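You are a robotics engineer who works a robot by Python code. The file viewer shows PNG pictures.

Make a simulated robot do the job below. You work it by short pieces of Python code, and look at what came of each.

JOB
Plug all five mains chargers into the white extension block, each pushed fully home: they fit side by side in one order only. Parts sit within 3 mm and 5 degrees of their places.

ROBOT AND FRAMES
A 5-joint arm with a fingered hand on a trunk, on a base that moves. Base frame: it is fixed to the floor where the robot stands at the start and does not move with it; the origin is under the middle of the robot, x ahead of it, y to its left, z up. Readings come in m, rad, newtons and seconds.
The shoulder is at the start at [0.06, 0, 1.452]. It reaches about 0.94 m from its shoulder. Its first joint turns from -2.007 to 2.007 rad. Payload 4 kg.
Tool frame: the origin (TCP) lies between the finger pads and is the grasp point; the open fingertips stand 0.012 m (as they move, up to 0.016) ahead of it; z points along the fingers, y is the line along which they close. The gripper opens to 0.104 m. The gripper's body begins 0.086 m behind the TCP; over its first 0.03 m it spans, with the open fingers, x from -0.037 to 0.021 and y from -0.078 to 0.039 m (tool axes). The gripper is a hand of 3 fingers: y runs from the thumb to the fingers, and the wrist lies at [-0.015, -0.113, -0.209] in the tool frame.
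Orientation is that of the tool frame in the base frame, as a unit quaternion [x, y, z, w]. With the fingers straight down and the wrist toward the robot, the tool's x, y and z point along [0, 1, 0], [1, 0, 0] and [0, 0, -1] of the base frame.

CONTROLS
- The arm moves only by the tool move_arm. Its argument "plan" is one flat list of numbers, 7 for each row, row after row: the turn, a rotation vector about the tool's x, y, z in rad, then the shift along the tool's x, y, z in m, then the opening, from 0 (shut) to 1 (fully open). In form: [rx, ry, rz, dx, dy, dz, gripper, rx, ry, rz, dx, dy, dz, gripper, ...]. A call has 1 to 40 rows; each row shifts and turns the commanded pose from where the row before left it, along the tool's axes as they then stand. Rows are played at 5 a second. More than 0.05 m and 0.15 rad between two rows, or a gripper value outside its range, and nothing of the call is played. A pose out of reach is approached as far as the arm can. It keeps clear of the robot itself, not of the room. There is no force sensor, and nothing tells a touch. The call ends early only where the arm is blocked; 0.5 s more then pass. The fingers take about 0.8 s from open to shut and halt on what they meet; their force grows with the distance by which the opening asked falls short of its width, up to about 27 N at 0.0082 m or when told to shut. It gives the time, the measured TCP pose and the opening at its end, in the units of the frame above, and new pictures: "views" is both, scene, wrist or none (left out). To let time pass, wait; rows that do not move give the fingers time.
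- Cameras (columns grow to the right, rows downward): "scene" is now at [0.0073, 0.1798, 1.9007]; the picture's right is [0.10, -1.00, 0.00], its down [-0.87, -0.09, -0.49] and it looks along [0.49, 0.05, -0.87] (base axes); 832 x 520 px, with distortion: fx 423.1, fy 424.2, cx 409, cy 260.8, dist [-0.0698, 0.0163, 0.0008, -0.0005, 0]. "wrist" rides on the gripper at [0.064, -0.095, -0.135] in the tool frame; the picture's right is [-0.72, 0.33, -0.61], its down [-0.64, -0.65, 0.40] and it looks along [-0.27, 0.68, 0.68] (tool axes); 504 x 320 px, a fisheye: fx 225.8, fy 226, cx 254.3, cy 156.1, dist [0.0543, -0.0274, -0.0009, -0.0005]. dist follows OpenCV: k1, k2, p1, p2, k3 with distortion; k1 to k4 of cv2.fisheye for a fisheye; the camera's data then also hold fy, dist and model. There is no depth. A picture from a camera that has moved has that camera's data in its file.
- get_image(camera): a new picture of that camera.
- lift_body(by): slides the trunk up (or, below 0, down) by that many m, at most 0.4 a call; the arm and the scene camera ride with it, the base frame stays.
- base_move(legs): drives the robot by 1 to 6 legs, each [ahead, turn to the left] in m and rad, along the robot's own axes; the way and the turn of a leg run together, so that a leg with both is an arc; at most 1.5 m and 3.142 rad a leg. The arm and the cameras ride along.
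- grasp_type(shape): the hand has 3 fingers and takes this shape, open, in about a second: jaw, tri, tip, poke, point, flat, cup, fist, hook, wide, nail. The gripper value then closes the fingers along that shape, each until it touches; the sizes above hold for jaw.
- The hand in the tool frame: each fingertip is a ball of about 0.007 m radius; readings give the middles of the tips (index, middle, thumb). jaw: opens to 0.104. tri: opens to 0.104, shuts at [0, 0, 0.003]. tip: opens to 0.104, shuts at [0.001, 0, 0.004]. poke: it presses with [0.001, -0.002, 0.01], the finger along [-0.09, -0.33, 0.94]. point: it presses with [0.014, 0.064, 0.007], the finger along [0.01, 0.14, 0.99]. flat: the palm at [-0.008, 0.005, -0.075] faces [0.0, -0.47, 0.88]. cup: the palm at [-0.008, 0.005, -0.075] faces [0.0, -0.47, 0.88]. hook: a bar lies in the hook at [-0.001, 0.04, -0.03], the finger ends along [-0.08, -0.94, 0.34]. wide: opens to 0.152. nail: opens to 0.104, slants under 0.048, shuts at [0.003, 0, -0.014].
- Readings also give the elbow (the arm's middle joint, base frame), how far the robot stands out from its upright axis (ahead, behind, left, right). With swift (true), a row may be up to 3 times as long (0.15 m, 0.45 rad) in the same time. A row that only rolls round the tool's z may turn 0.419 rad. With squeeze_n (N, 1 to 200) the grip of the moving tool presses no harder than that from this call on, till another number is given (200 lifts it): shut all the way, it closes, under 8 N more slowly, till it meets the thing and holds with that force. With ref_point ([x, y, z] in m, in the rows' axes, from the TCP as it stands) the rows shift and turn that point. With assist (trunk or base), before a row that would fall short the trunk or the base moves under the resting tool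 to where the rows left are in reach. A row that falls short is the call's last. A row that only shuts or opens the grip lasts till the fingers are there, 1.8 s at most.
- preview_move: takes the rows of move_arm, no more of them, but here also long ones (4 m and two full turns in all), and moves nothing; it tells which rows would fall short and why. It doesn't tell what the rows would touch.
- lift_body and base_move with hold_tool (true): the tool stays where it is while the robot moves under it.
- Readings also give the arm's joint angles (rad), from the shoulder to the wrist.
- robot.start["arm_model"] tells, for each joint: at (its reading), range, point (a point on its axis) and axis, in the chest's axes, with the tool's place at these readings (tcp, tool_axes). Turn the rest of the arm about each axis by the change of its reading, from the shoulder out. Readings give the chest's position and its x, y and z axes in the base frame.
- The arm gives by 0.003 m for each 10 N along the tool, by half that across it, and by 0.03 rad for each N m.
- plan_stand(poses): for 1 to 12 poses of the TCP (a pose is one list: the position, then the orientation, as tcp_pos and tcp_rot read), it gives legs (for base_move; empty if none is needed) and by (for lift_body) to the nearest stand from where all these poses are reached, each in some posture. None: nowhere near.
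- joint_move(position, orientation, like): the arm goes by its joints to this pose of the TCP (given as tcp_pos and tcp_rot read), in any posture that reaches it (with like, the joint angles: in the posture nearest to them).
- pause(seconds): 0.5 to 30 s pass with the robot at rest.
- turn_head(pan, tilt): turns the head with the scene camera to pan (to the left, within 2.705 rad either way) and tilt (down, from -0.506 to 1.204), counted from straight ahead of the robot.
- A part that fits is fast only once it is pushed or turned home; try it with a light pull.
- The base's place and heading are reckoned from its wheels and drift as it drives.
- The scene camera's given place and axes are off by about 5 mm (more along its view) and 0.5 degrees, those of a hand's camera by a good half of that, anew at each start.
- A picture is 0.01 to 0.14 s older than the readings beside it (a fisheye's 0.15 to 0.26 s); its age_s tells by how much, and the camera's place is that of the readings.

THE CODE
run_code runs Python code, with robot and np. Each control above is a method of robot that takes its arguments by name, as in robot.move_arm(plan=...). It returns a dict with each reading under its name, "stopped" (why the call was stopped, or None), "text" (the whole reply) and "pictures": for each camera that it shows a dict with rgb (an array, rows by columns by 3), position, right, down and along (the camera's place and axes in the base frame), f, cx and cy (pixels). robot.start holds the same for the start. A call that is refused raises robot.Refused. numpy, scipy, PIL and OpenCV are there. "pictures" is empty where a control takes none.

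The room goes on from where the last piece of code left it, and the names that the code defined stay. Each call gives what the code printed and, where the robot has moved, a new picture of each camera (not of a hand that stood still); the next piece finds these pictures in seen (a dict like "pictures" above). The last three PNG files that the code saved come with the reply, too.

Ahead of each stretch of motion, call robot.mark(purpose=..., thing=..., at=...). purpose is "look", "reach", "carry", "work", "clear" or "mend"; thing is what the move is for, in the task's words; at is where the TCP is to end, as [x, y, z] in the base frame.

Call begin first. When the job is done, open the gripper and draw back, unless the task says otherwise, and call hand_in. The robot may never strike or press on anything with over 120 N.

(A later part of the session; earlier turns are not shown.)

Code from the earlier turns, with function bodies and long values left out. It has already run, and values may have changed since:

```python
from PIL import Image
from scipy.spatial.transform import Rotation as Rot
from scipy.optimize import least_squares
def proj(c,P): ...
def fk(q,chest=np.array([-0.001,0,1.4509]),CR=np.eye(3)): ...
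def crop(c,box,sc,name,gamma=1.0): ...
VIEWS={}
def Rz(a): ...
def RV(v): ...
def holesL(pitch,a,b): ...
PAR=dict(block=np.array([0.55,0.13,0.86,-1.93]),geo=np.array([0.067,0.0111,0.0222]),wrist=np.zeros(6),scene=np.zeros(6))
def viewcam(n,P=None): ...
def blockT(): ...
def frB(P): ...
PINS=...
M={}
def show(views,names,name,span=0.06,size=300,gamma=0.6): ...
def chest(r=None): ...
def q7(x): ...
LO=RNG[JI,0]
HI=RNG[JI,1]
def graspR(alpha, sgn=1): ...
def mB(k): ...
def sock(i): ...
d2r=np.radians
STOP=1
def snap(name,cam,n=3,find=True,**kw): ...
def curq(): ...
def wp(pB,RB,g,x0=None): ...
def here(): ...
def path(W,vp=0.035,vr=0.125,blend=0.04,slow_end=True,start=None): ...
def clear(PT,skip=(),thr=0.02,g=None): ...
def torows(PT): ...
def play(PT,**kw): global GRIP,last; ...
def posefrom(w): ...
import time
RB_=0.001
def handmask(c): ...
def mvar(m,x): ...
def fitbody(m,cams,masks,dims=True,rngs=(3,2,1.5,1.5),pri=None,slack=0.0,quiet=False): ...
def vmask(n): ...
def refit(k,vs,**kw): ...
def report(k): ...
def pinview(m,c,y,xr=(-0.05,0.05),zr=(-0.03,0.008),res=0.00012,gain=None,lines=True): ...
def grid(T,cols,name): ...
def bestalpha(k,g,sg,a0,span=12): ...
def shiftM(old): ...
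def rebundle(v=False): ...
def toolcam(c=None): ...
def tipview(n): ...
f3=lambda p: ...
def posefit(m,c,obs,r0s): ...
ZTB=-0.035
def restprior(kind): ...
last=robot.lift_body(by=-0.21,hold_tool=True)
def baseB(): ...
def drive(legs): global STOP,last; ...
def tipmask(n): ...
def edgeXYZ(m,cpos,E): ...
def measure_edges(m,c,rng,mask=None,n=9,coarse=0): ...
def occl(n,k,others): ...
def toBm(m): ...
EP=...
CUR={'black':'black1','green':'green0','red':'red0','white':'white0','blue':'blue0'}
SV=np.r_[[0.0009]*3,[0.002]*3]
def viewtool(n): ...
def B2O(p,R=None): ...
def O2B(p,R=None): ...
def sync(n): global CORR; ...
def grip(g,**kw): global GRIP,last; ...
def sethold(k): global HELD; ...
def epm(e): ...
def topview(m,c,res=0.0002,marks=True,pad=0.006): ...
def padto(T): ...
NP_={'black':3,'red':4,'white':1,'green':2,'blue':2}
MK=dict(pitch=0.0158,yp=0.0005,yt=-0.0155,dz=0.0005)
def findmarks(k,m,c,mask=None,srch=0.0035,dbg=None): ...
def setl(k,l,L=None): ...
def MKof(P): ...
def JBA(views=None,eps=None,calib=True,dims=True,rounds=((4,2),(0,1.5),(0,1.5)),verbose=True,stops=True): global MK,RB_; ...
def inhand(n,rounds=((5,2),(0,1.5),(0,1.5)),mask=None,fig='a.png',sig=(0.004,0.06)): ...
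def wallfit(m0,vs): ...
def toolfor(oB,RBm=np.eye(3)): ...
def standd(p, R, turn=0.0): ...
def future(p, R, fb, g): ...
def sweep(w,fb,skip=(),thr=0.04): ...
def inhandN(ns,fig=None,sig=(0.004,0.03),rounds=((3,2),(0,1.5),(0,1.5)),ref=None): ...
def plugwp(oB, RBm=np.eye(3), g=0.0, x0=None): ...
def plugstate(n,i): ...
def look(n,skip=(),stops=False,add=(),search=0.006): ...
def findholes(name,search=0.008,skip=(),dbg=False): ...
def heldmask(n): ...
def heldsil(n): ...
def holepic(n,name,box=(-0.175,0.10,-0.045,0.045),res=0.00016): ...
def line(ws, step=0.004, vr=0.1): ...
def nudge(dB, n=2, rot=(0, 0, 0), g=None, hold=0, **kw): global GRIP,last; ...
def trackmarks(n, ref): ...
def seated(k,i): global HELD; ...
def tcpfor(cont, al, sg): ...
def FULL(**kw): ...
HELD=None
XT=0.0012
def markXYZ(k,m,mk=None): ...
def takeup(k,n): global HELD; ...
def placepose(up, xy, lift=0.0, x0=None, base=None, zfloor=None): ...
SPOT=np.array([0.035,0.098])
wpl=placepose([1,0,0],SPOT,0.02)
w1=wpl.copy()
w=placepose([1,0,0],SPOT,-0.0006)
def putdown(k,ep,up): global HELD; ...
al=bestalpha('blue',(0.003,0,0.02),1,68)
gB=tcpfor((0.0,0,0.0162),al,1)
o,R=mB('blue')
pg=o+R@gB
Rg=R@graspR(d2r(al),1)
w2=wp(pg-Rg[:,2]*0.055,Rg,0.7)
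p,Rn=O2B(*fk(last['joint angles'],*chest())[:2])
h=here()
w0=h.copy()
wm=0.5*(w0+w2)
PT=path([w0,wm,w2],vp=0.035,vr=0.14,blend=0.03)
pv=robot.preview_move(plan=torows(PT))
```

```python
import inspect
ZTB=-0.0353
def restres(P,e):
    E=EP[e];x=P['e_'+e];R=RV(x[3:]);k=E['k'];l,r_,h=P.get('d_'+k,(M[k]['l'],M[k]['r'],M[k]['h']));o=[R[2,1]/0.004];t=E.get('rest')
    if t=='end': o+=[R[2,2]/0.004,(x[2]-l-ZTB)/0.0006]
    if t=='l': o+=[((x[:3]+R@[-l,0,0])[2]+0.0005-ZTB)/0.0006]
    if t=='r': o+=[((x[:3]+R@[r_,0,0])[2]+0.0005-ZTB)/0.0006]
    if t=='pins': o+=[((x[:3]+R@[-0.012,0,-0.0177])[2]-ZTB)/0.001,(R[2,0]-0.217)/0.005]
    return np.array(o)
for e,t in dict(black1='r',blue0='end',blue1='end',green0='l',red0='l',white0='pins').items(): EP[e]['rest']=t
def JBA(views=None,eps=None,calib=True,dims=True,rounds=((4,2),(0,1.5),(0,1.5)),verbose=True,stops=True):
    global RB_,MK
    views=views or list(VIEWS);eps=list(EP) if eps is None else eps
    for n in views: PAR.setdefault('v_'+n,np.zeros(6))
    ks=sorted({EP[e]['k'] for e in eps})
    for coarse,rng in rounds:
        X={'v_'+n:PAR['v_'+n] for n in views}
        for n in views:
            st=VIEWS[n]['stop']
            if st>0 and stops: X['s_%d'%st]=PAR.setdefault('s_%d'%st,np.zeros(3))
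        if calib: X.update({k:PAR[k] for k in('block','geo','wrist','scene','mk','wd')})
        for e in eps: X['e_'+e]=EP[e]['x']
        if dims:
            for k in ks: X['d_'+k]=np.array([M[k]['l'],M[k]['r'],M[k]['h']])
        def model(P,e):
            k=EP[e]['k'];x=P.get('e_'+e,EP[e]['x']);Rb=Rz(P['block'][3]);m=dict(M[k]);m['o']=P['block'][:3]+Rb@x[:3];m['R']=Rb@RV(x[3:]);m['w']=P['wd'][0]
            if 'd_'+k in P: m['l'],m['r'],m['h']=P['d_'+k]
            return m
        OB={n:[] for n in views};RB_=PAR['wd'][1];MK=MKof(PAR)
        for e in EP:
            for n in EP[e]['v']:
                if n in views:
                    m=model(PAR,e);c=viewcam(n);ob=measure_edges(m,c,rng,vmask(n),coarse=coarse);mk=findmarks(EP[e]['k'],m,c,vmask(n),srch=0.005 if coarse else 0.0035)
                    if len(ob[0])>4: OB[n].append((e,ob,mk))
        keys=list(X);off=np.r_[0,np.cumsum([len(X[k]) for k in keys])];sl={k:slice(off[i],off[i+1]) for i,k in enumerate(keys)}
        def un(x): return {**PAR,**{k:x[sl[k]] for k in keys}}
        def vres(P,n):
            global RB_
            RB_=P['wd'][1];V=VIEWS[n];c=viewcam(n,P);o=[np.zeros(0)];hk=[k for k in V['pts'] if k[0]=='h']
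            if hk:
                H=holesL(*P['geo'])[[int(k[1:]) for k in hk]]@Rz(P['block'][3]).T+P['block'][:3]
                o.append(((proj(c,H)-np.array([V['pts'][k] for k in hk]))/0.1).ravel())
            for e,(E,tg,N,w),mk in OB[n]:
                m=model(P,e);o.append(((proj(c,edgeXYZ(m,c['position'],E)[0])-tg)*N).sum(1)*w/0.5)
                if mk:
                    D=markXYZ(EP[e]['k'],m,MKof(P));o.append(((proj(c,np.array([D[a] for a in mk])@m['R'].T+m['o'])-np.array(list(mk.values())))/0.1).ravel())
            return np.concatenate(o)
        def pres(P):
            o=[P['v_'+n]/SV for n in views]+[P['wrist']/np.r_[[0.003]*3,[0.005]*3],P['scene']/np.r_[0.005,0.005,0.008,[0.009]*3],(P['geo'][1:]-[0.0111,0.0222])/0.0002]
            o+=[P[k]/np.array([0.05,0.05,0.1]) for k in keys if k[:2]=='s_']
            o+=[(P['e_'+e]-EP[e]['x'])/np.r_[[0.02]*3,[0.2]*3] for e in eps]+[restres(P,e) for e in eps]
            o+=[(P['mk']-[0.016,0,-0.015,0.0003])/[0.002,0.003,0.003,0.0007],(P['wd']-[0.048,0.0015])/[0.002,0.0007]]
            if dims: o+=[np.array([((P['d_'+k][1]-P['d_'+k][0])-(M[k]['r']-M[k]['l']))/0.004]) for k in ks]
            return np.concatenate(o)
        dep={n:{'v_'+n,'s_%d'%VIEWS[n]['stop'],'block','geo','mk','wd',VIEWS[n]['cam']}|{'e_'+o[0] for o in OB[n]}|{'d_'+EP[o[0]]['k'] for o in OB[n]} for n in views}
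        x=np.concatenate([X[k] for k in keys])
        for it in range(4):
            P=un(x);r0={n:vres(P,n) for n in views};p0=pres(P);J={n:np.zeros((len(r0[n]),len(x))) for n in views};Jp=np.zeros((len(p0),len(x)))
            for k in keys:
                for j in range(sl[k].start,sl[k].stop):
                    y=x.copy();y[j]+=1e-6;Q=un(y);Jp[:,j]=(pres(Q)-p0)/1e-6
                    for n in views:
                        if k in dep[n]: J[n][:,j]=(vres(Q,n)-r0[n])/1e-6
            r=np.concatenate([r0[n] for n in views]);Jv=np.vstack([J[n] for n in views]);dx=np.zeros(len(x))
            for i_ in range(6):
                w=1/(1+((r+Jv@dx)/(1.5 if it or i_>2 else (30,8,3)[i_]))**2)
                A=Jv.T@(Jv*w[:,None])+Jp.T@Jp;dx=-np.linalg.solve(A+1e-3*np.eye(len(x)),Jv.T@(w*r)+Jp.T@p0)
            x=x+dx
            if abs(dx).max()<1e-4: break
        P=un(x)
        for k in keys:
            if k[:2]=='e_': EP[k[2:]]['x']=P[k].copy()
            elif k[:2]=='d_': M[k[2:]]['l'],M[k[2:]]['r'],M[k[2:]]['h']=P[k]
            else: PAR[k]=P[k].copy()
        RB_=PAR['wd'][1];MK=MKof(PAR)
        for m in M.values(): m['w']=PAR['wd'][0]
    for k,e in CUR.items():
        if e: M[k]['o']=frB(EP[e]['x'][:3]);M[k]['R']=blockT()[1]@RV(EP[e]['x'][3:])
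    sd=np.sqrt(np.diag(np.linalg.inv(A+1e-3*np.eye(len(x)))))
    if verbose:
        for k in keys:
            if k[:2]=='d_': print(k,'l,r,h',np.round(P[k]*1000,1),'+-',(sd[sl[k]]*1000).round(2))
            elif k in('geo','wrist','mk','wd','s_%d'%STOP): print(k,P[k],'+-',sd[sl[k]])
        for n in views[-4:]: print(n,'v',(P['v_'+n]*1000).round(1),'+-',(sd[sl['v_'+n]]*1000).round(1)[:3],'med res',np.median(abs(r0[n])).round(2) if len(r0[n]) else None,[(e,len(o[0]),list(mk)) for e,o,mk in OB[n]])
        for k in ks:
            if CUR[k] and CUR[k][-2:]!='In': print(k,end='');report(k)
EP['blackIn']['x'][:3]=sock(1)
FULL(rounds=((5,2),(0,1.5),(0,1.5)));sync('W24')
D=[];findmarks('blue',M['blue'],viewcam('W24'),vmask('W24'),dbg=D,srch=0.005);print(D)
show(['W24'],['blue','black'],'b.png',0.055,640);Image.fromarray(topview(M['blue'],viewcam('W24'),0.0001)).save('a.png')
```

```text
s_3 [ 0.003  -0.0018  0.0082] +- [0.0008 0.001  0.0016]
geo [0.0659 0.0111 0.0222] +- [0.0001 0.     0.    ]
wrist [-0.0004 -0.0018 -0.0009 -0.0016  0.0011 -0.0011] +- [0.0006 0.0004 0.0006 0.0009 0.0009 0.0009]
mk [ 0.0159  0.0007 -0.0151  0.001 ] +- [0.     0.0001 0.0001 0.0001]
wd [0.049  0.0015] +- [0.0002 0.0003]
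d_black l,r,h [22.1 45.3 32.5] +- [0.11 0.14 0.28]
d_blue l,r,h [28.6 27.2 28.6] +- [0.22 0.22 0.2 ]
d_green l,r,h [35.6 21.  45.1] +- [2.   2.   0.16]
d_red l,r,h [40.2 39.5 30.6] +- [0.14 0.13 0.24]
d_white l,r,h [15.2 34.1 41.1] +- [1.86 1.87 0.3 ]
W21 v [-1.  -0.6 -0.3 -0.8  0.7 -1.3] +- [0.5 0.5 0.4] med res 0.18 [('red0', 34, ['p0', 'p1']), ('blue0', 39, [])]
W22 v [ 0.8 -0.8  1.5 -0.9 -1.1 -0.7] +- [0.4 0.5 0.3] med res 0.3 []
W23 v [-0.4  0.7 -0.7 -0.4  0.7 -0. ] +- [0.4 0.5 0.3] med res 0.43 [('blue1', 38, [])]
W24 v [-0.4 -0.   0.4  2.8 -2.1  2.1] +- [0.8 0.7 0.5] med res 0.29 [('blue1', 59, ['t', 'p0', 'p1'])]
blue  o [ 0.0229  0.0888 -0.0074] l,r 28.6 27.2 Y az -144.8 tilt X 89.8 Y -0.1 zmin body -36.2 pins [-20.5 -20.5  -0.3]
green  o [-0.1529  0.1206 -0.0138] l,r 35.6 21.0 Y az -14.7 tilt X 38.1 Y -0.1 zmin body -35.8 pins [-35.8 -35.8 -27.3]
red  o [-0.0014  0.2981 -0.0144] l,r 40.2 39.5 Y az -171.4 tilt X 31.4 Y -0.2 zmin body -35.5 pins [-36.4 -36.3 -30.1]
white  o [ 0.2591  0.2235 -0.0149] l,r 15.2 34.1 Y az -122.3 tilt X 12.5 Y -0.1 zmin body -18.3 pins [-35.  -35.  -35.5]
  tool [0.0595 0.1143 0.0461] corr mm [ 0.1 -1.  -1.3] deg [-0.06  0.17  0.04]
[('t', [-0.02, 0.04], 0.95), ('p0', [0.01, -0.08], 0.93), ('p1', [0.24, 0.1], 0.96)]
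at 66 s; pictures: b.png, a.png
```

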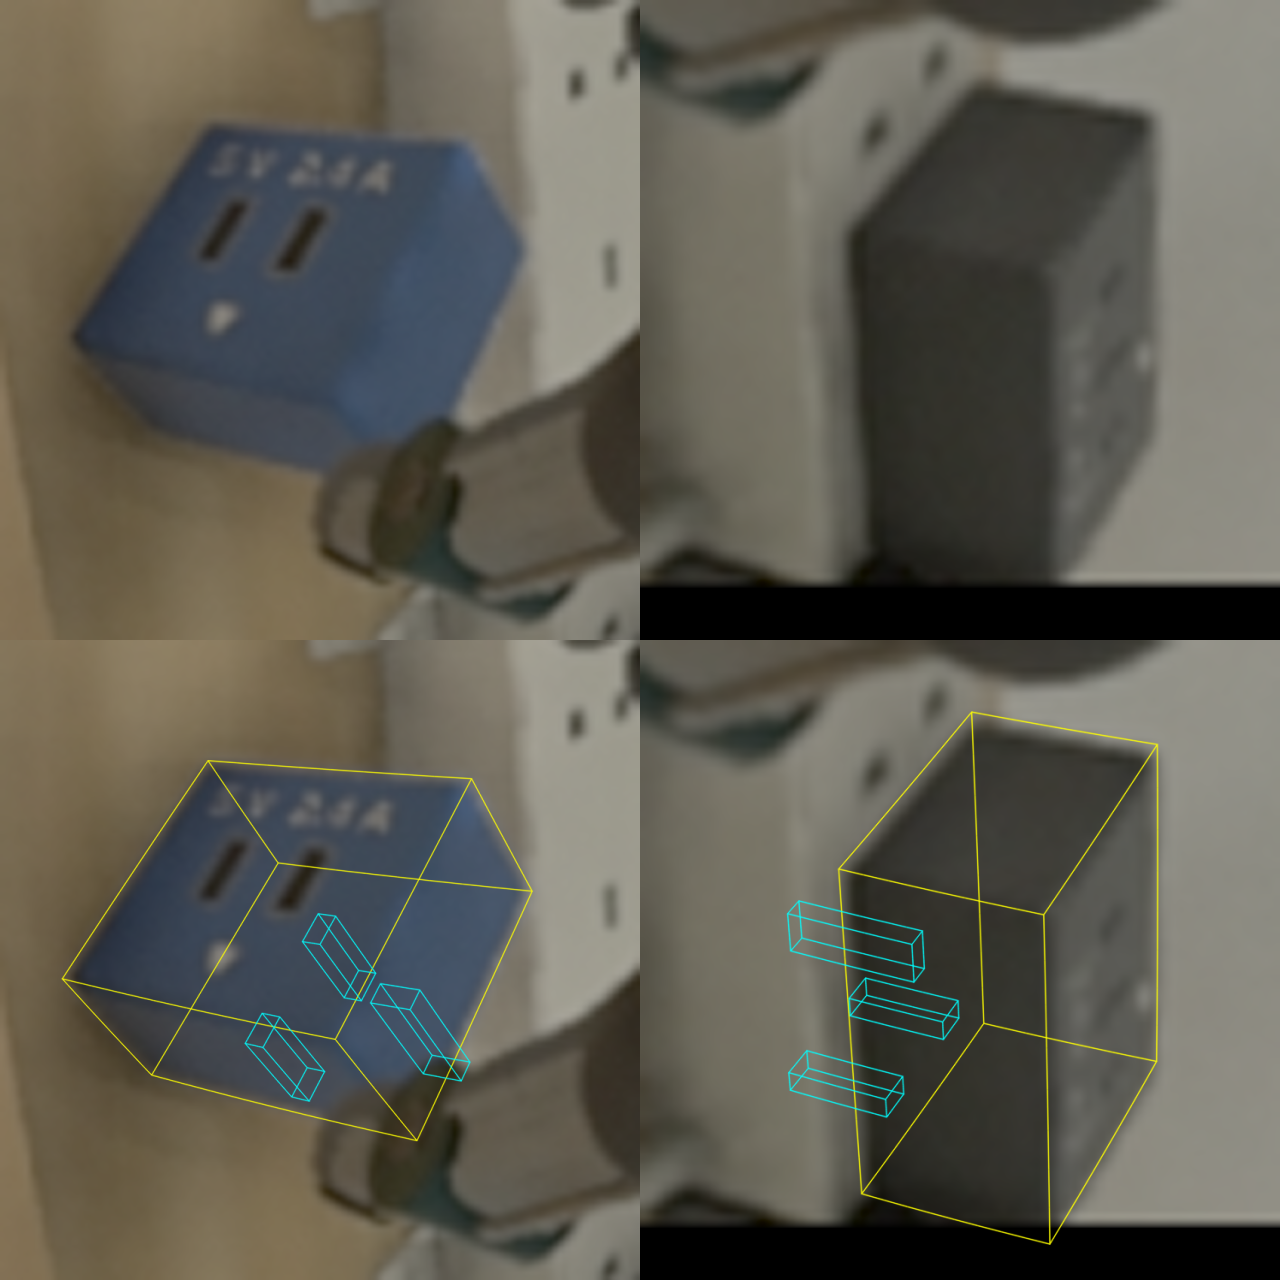

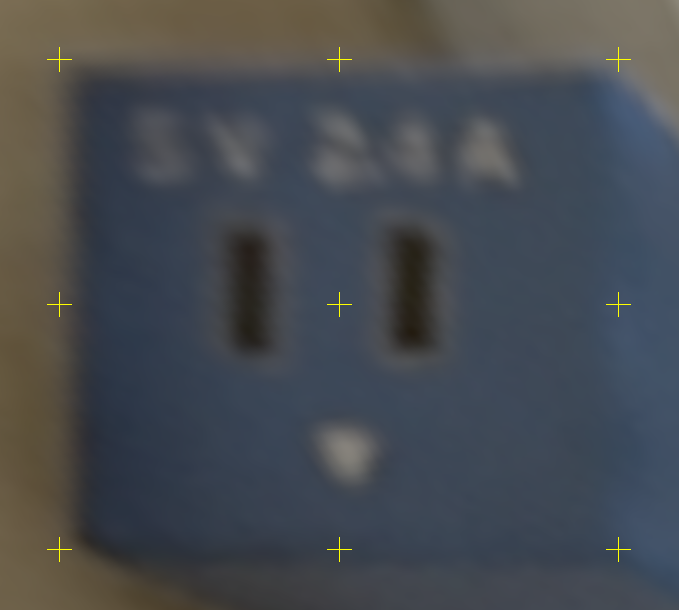

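```python
al=bestalpha('blue',(0.003,0,0.02),1,65);gB=tcpfor((0.0,0,0.017),al,1)
o,R=mB('blue');pg=o+R@gB;Rg=R@graspR(d2r(al),1)
PT=path([wp(pg,Rg,0.68)],vp=0.018);clear(PT,thr=0.03);play(PT)
look('W25',add=['blue1']);JBA(views=['W23','W24','W25'],eps=['blue1'],calib=False,dims=False,stops=False);sync('W25')
o,R=mB('blue');pt,Rt=viewtool('W25');print('tcp in plug frame',R.T@(pt-o),'wanted',gB)
show(['W25'],['blue'],'b.png',0.055,640)
```

```text
alpha 63.8 err 0.00 deg
  wp [ 0.04   0.1   -0.005] q [1.66 1.4  0.84 1.67 2.46] err 0.0 mm rot(tool) deg [ 0. -0.  0.]
  rows 5 max ik err 0.0 mm clear: {'table': (15, 'ftip', 4), 'block': (20, 'ftip', 4), 'rail1': (18, 'thumb', 4), 'blue': (10, 'ttip', 4)}
  t 67.3 tcpB [ 0.0411  0.0984 -0.0057] miss mm (tcp, fk) [-1.5 -0.7 -0.6] [-1.4 -1.1 -1.2] rot deg [0.2 0.1 0. ] w 0.0711 q [1.662 1.393 0.853 1.663 2.456] chest z 1.245
W25 off [-0.0005 -0.0035] holes [3, 4, 12, 13, 14]
W25 v [ 0.4 -1.  -2.1  0.3  3.7 -0.3] +- [0.1 0.1 0.2] med res 0.22 [('blue1', 35, ['t', 'p0', 'p1'])]
  tool [ 0.0407  0.099  -0.0063] corr mm [-0.8 -0.6 -1.3] deg [-0.25 -0.06  0.05]
W23 v [-0.4  0.7 -0.7 -0.6  0.4  0. ] +- [0.2 0.1 0.1] med res 0.42 [('blue1', 38, [])]
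W24 v [-0.7  0.3  0.8  1.9 -3.7  2.6] +- [0.3 0.3 0.4] med res 0.34 [('blue1', 59, ['t', 'p0', 'p1'])]
W25 v [ 0.1 -0.9 -1.7 -0.4  1.8 -0. ] +- [0.2 0.2 0.3] med res 0.22 [('blue1', 35, ['t', 'p0', 'p1'])]
blue  o [ 0.0228  0.0887 -0.0073] l,r 28.6 27.2 Y az -144.8 tilt X 90.0 Y 0.0 zmin body -35.9 pins [-20.4 -20.4  -0.2]
  tool [ 0.0406  0.0989 -0.0062] corr mm [-0.8 -0.7 -1.1] deg [-0.14 -0.06  0.07]
tcp in plug frame [0.0011 0.0019 0.0204] wanted [0.0023 0.001  0.0202]
at 67 s; pictures: scene, wrist, b.png
```

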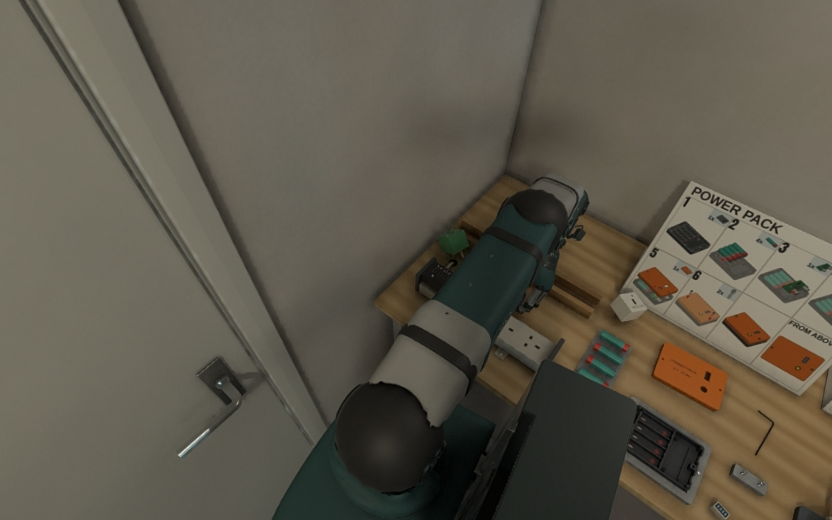

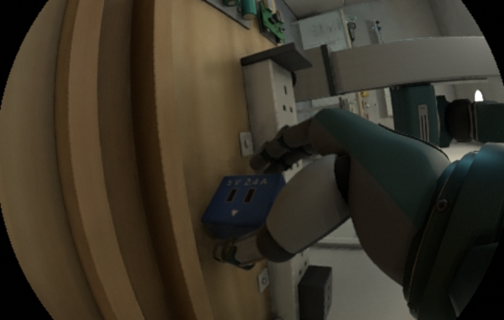

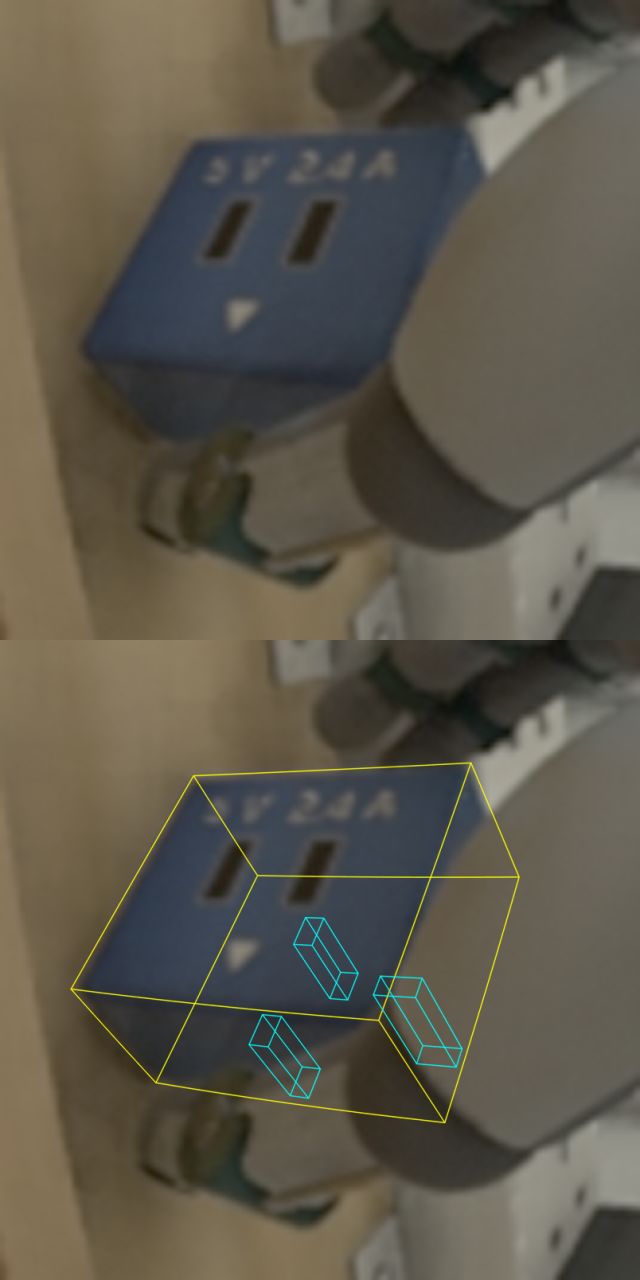

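```python
REF=takeup('blue','W25')
robot.mark(purpose="carry",thing="blue charger",at=list(B2O(sock(3)+gB)))
time.sleep(0.3);snap('W26','wrist',4,find=False);trackmarks('W26',REF);keep=(HELD['o'].copy(),HELD['R'].copy())
inhandN(['W26'],'b.png',sig=(0.002,0.03));HELD['o'],HELD['R']=keep
p,R=toolfor(sock(3));d,fb=standd(p,R)
w=future(p+[0.005,0.0,0.085],R,fb,0.0);sweep(w,fb)
h=here();w0=h.copy();w0[:3]=B2O(O2B(h[:3])+[0,-0.005,0.075]);w0[3]-=0.1
wm=0.5*(w0+w);wm[2]+=0.02
PT=path([w0,wm,w],vp=0.04,vr=0.14,blend=0.04);clear(PT,thr=0.04)
pv=robot.preview_move(plan=torows(PT));print(pv['text'])
```

```text
grip 0.0447 [[0.0061, 0.027, 0.0045], [-0.0107, 0.0293, 0.0037], [-0.0001, -0.0309, 0.0031]] None
  slip in grip mm [-0.4   0.09 -0.84] deg [ 0.47 -0.18 -0.55] rms 0.25
   W26 69 {'t': [233.76, 212.5], 'p0': [231.35, 195.61], 'p1': [249.05, 195.7]}
  change mm [ 0.49 -0.56  0.71] deg [0.03 0.43 0.78]
  drive -0.389 -> base [ 0.5351 -0.3249] q [ 0.85  1.17  1.98 -1.22  1.29] err 0.0 mm 0.01 deg
  future q [ 0.86  0.92  2.15 -1.13  1.29] now at [-0.3777 -0.0655  0.1052]
  rows 30 max ik err 0.0 mm clear: {'wallL': (-138, 'ttip', 1), 'endL': (31, 'pin', 16), 'black': (30, 'pin', 19)}
  rows 23 max ik err 0.0 mm clear: {'table': (15, 'body', 0), 'wallL': (-138, 'ftip', 21), 'block': (29, 'ftip', 0), 'endL': (29, 'body', 10), 'rail1': (35, 'ttip', 0), 'black': (21, 'body', 7)}
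every row is in reach
fingertips at the last pose, as now bent (base frame): [[0.631, 0.493, 0.998], [0.629, 0.486, 0.982], [0.575, 0.51, 0.993]]
at 69 s; pictures: scene, wrist, b.png
```

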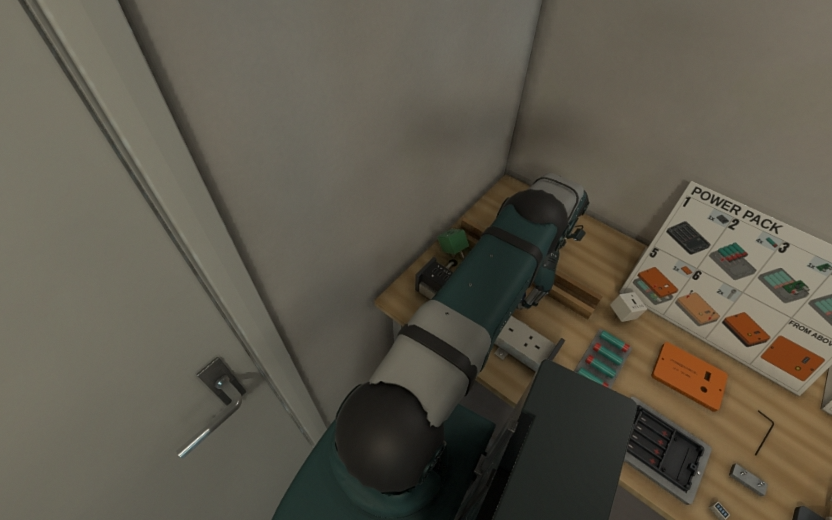

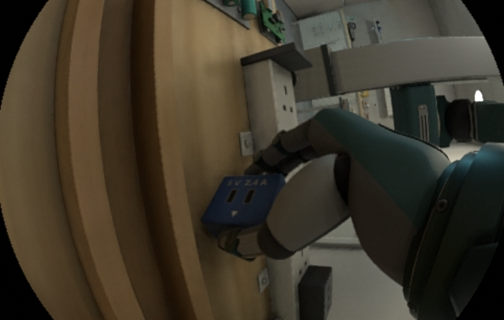

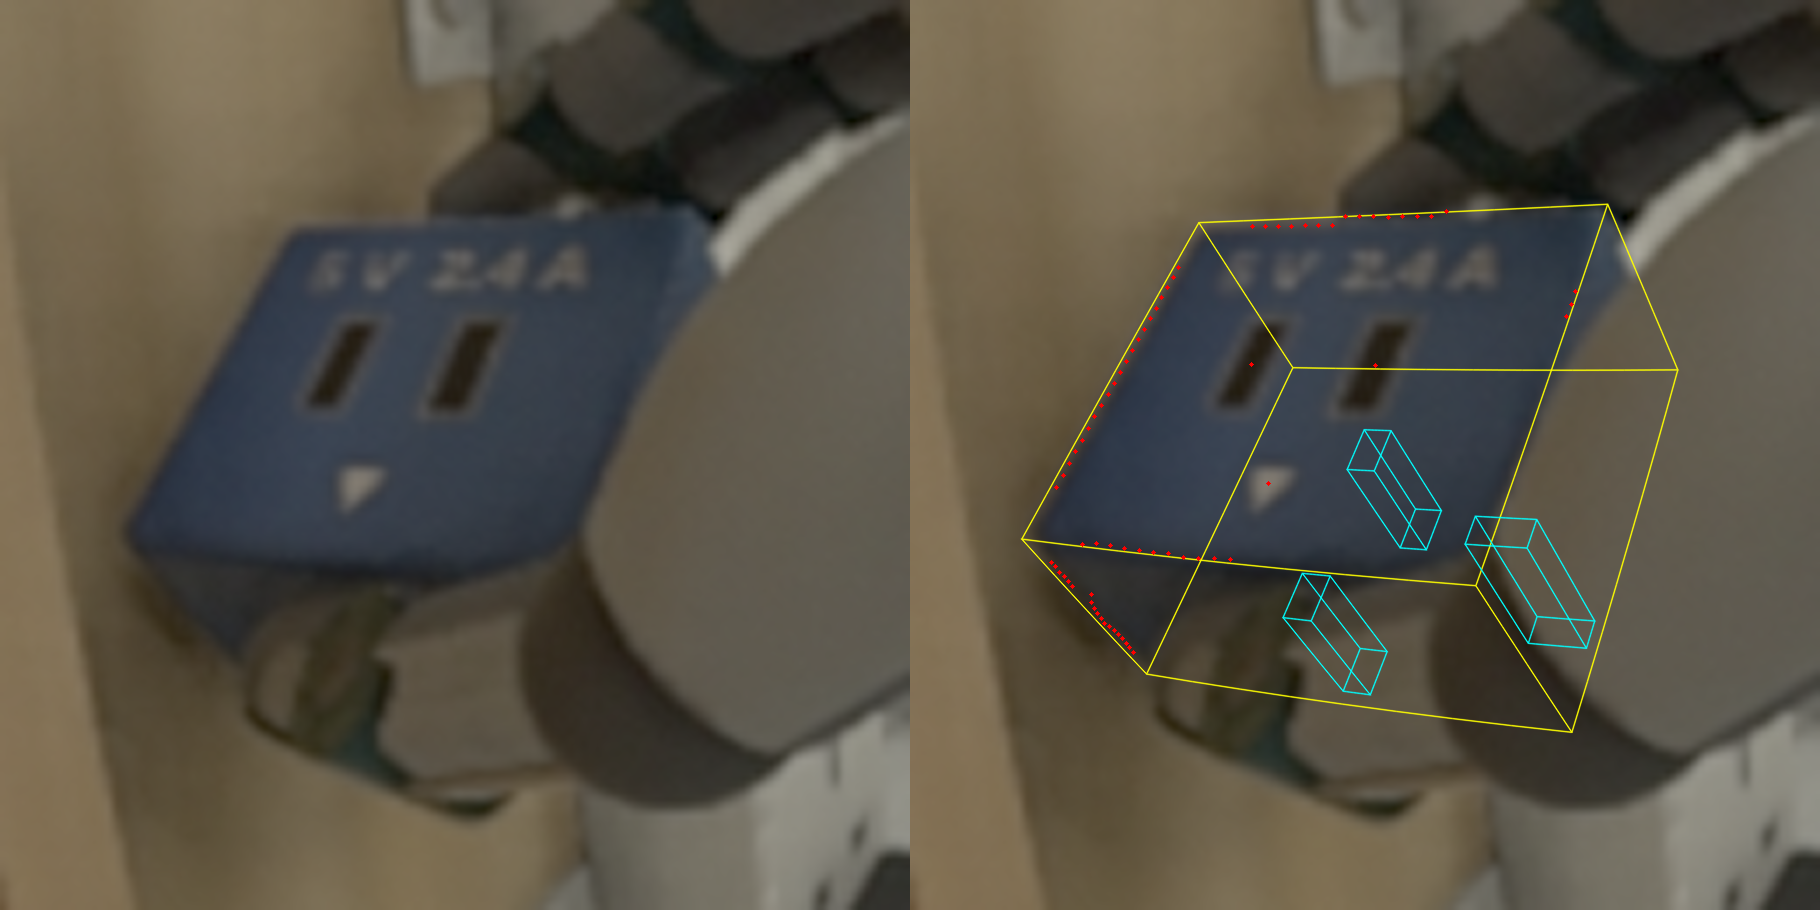

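```python
w2=w.copy();w2[:3]=B2O([-0.09,0.075,0.11]);wm=0.5*(w0+w2);wm[2]+=0.025
PT=path([w0,wm,w2],vp=0.04,vr=0.14,blend=0.04);clear(PT,thr=0.04);sweep(w2,fb)
pv=robot.preview_move(plan=torows(PT));print(pv['text']);assert 'every row is in reach' in pv['text']
play(PT)
snap('W27','wrist',3,find=False);trackmarks('W27',REF);p,R=toolfor(sock(3));d,fb=standd(p,R)
drive([[float(d)*1.008,0.0]]);CORR=(np.zeros(3),np.eye(3))
look('W28',stops=True,search=0.012,add=['green0','red0']);baseB();trackmarks('W28',REF)
crop(VIEWS['W28']['c'],(0,0,504,320),3,'a.png',0.7)
```

```text
rows 20 max ik err 0.0 mm clear: {'table': (15, 'body', 0), 'block': (29, 'ftip', 0), 'rail1': (35, 'ttip', 0)}
  rows 30 max ik err 0.0 mm clear: {}
every row is in reach
fingertips at the last pose, as now bent (base frame): [[0.652, 0.159, 1.002], [0.646, 0.154, 0.987], [0.615, 0.205, 0.998]]
  t 73.2 tcpB [-0.0911  0.0742  0.1115] miss mm (tcp, fk) [-0.3  1.3  1.5] [0.9 0.7 1.9] rot deg [ 0.1  0.  -0.1] w 0.039 q [ 1.452  0.873  2.361 -1.3    1.293] chest z 1.245
  slip in grip mm [0.05 1.35 0.01] deg [-0.71  0.4  -0.67] rms 0.29
  drive -0.383 -> base [ 0.5289 -0.3261] q [ 0.86  1.18  2.   -1.24  1.27] err 0.0 mm 0.01 deg
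stopped None [0.0312, -0.2585, 1.37]
base [ 0.534  -0.3271] heading 99.6 shoulder [ 0.4748 -0.3371]
W28 off [-0.012  0.012] holes []
s_4 [0.003  0.0031 0.0113] +- [0.0015 0.0045 0.0058]
W28 v [ 0.   0.   0.2 -0.2 -0.4  0. ] +- [0.9 0.9 0.7] med res 0.25 [('green0', 7, []), ('red0', 63, [])]
  tool [0.2885 0.1407 0.1124] corr mm [-0.9 -0.5 -1.4] deg [-0.06 -0.05 -0.03]
base [ 0.5289 -0.3279] heading 99.6 shoulder [ 0.4698 -0.3379]
  slip in grip mm [ 0.03  1.51 -0.25] deg [-0.57  0.44 -0.41] rms 0.36
at 76 s; pictures: scene, wrist, a.png
```

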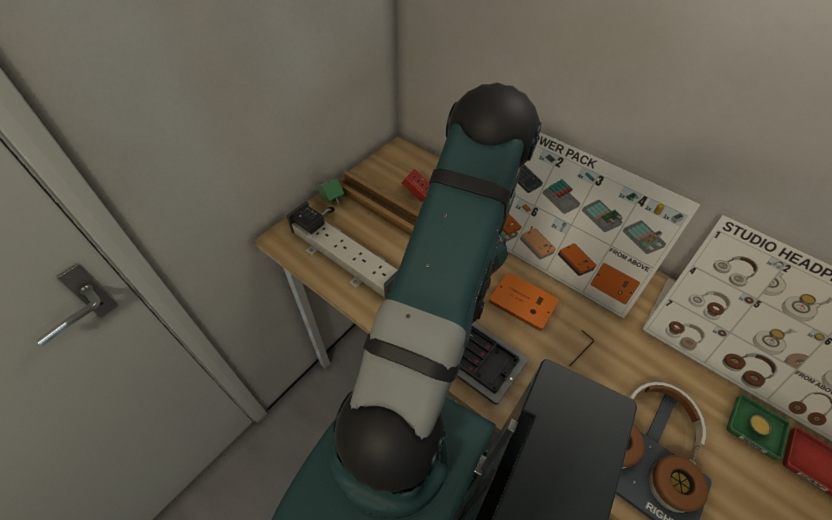

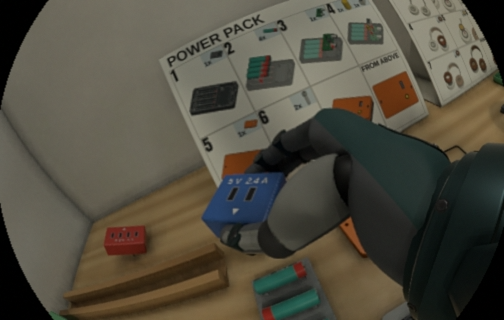

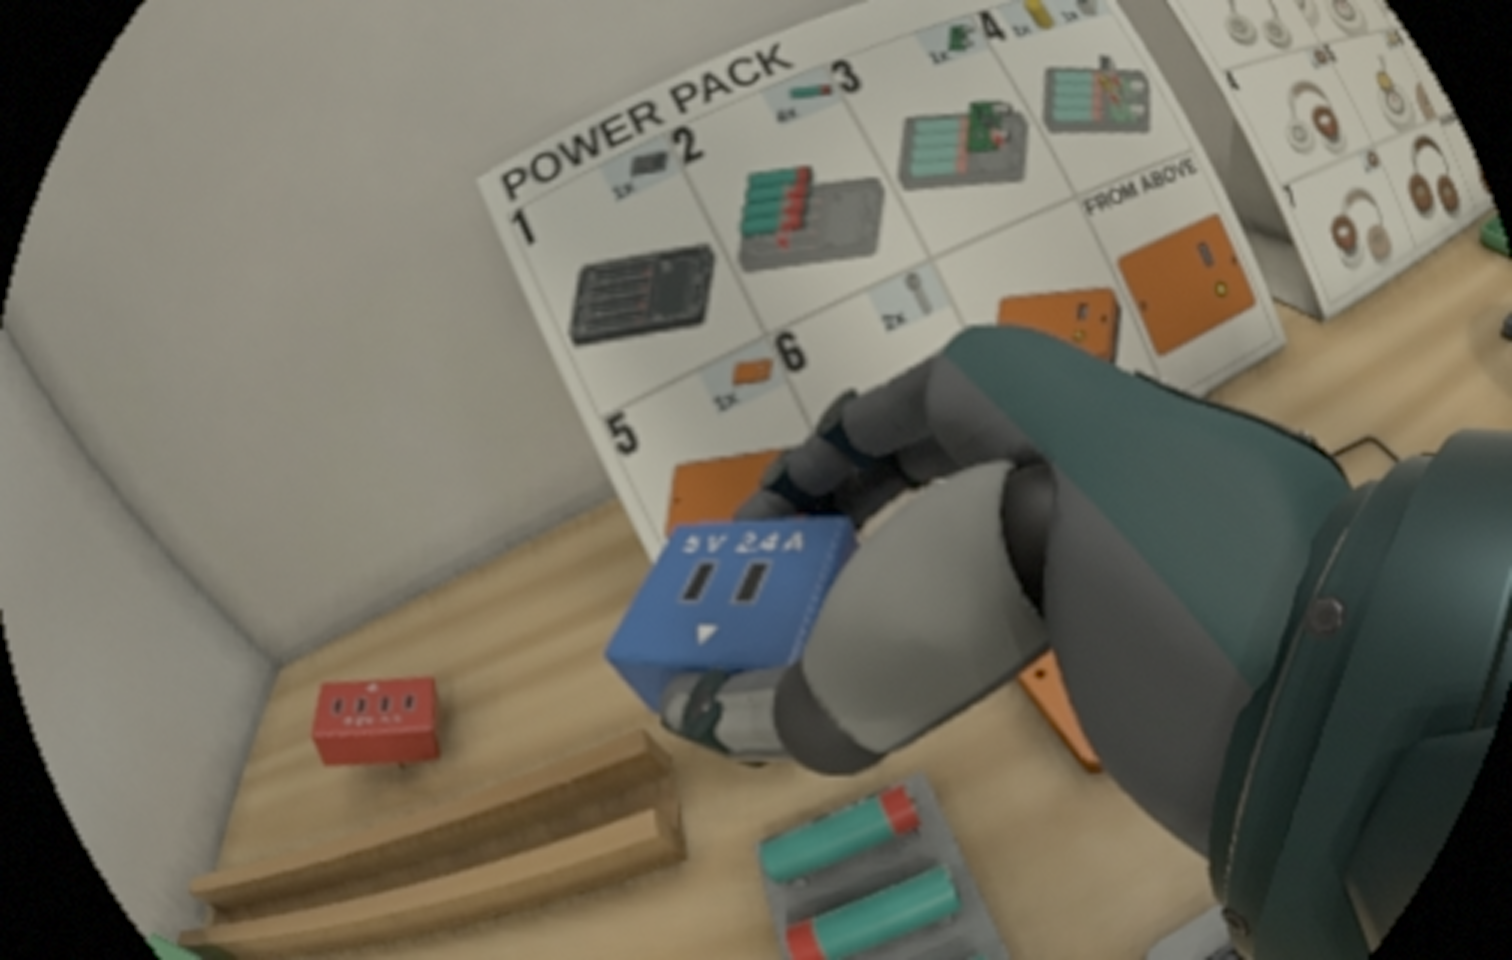

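```python
snap('S6','scene',3,find=False);findholes('S6',search=0.01,skip=[0,1,2]);EP['green0']['v'].append('S6');EP['green0']['v'].remove('W28')
JBA(views=['W28','S6'],eps=[],calib=False,dims=False);sync('W28');baseB()
trk=(HELD['o'].copy(),HELD['R'].copy());inhandN(['W27','W28'],'b.png',sig=(0.001,0.01),ref=trk)
w1=plugwp(sock(3)+[0.0,0,0.036]);w0=plugwp(sock(3)+[0.02,0.0,0.075]);wm=0.5*(here()+w0);wm[2]=here()[2]
PT=path([wm,w0,w1],vp=0.035,blend=0.04);clear(PT,thr=0.04)
pv=robot.preview_move(plan=torows(PT));print(pv['text']);assert 'every row is in reach' in pv['text']
play(PT)
look('W29',add=['green0','red0']);inhandN(['W28','W29'],'b.png',sig=(0.001,0.01),ref=trk);plugstate('W29',3)
crop(VIEWS['W29']['c'],(0,0,504,320),3,'a.png',0.7);holepic('W29','c.png',(-0.175,0.19,-0.045,0.045),0.0002)
```

```text
S6 off [ 0.    -0.001] holes [3, 4, 5, 6, 7, 8, 9, 10, 11, 12, 13, 14]
s_4 [0.0027 0.0044 0.0091] +- [0.0011 0.0014 0.0018]
W28 v [-0.1  0.   0.4  0.4 -0.4  0.3] +- [0.8 0.8 0.7] med res 0.21 [('red0', 63, [])]
S6 v [ 0.1 -0.  -0.1 -0.4 -0.7 -0.4] +- [0.8 0.8 0.8] med res 0.24 [('green0', 63, [])]
  tool [0.2887 0.1398 0.1125] corr mm [-0.9 -0.6 -1.2] deg [-0.07 -0.02 -0.01]
base [ 0.5281 -0.3293] heading 99.5 shoulder [ 0.4689 -0.3393]
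   W27 72 {'t': [234.51, 209.9], 'p0': [232.23, 193.17], 'p1': [249.91, 193.43]}
   W28 72 {'t': [234.73, 210.06], 'p0': [232.49, 193.24], 'p1': [250.09, 193.48]}
  change mm [ 0.4  -0.03  0.41] deg [ 0.39 -0.22 -0.17]
  plug at [0.    0.    0.036] q [ 0.86  1.07  2.07 -1.2   1.28] err 0.0 mm rot(block) deg [ 0.09 -0.08 -0.28]
  plug at [0.02  0.    0.075] q [ 0.88  0.94  2.18 -1.19  1.27] err 0.0 mm rot(block) deg [ 0.45 -0.4  -1.38]
  rows 12 max ik err 0.0 mm clear: {'block': (13, 'pin', 11), 'endR': (38, 'cuff', 11)}
every row is in reach
fingertips at the last pose, as now bent (base frame): [[0.556, 0.109, 0.945], [0.554, 0.102, 0.931], [0.501, 0.127, 0.941]]
  t 78.7 tcpB [ 0.0009 -0.0014  0.0549] miss mm (tcp, fk) [-1.8  0.4 -1.3] [-1.   0.4 -0.9] rot deg [ 0.1 -0.2  0. ] w 0.039 q [ 0.859  1.063  2.073 -1.201  1.276] chest z 1.2444
W29 off [ 0.001 -0.003] holes [4, 10, 11]
W29 v [ 1.4 -0.6  1.6 -0.4 -2.2  0.5] +- [0.1 0.2 0.3] med res 0.41 [('green0', 57, []), ('red0', 54, [])]
  tool [0.0016 0.0006 0.0577] corr mm [-0.1  0.6  1.1] deg [ 0.03 -0.   -0.01]
   W28 71 {'t': [234.72, 210.05], 'p0': [232.49, 193.24], 'p1': [250.09, 193.48]}
   W29 71 {'t': [234.72, 209.95], 'p0': [232.43, 193.19], 'p1': [250.06, 193.41]}
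  change mm [ 0.32 -0.33  0.39] deg [-0.03  0.28 -0.03]
  plug o-sock mm [ 1.26 -0.21 37.83] tips xy mm [ 1.26 -0.17] rot deg [ 0.11  0.01 -0.22]
at 79 s; pictures: scene, wrist, b.png, a.png, c.png
```

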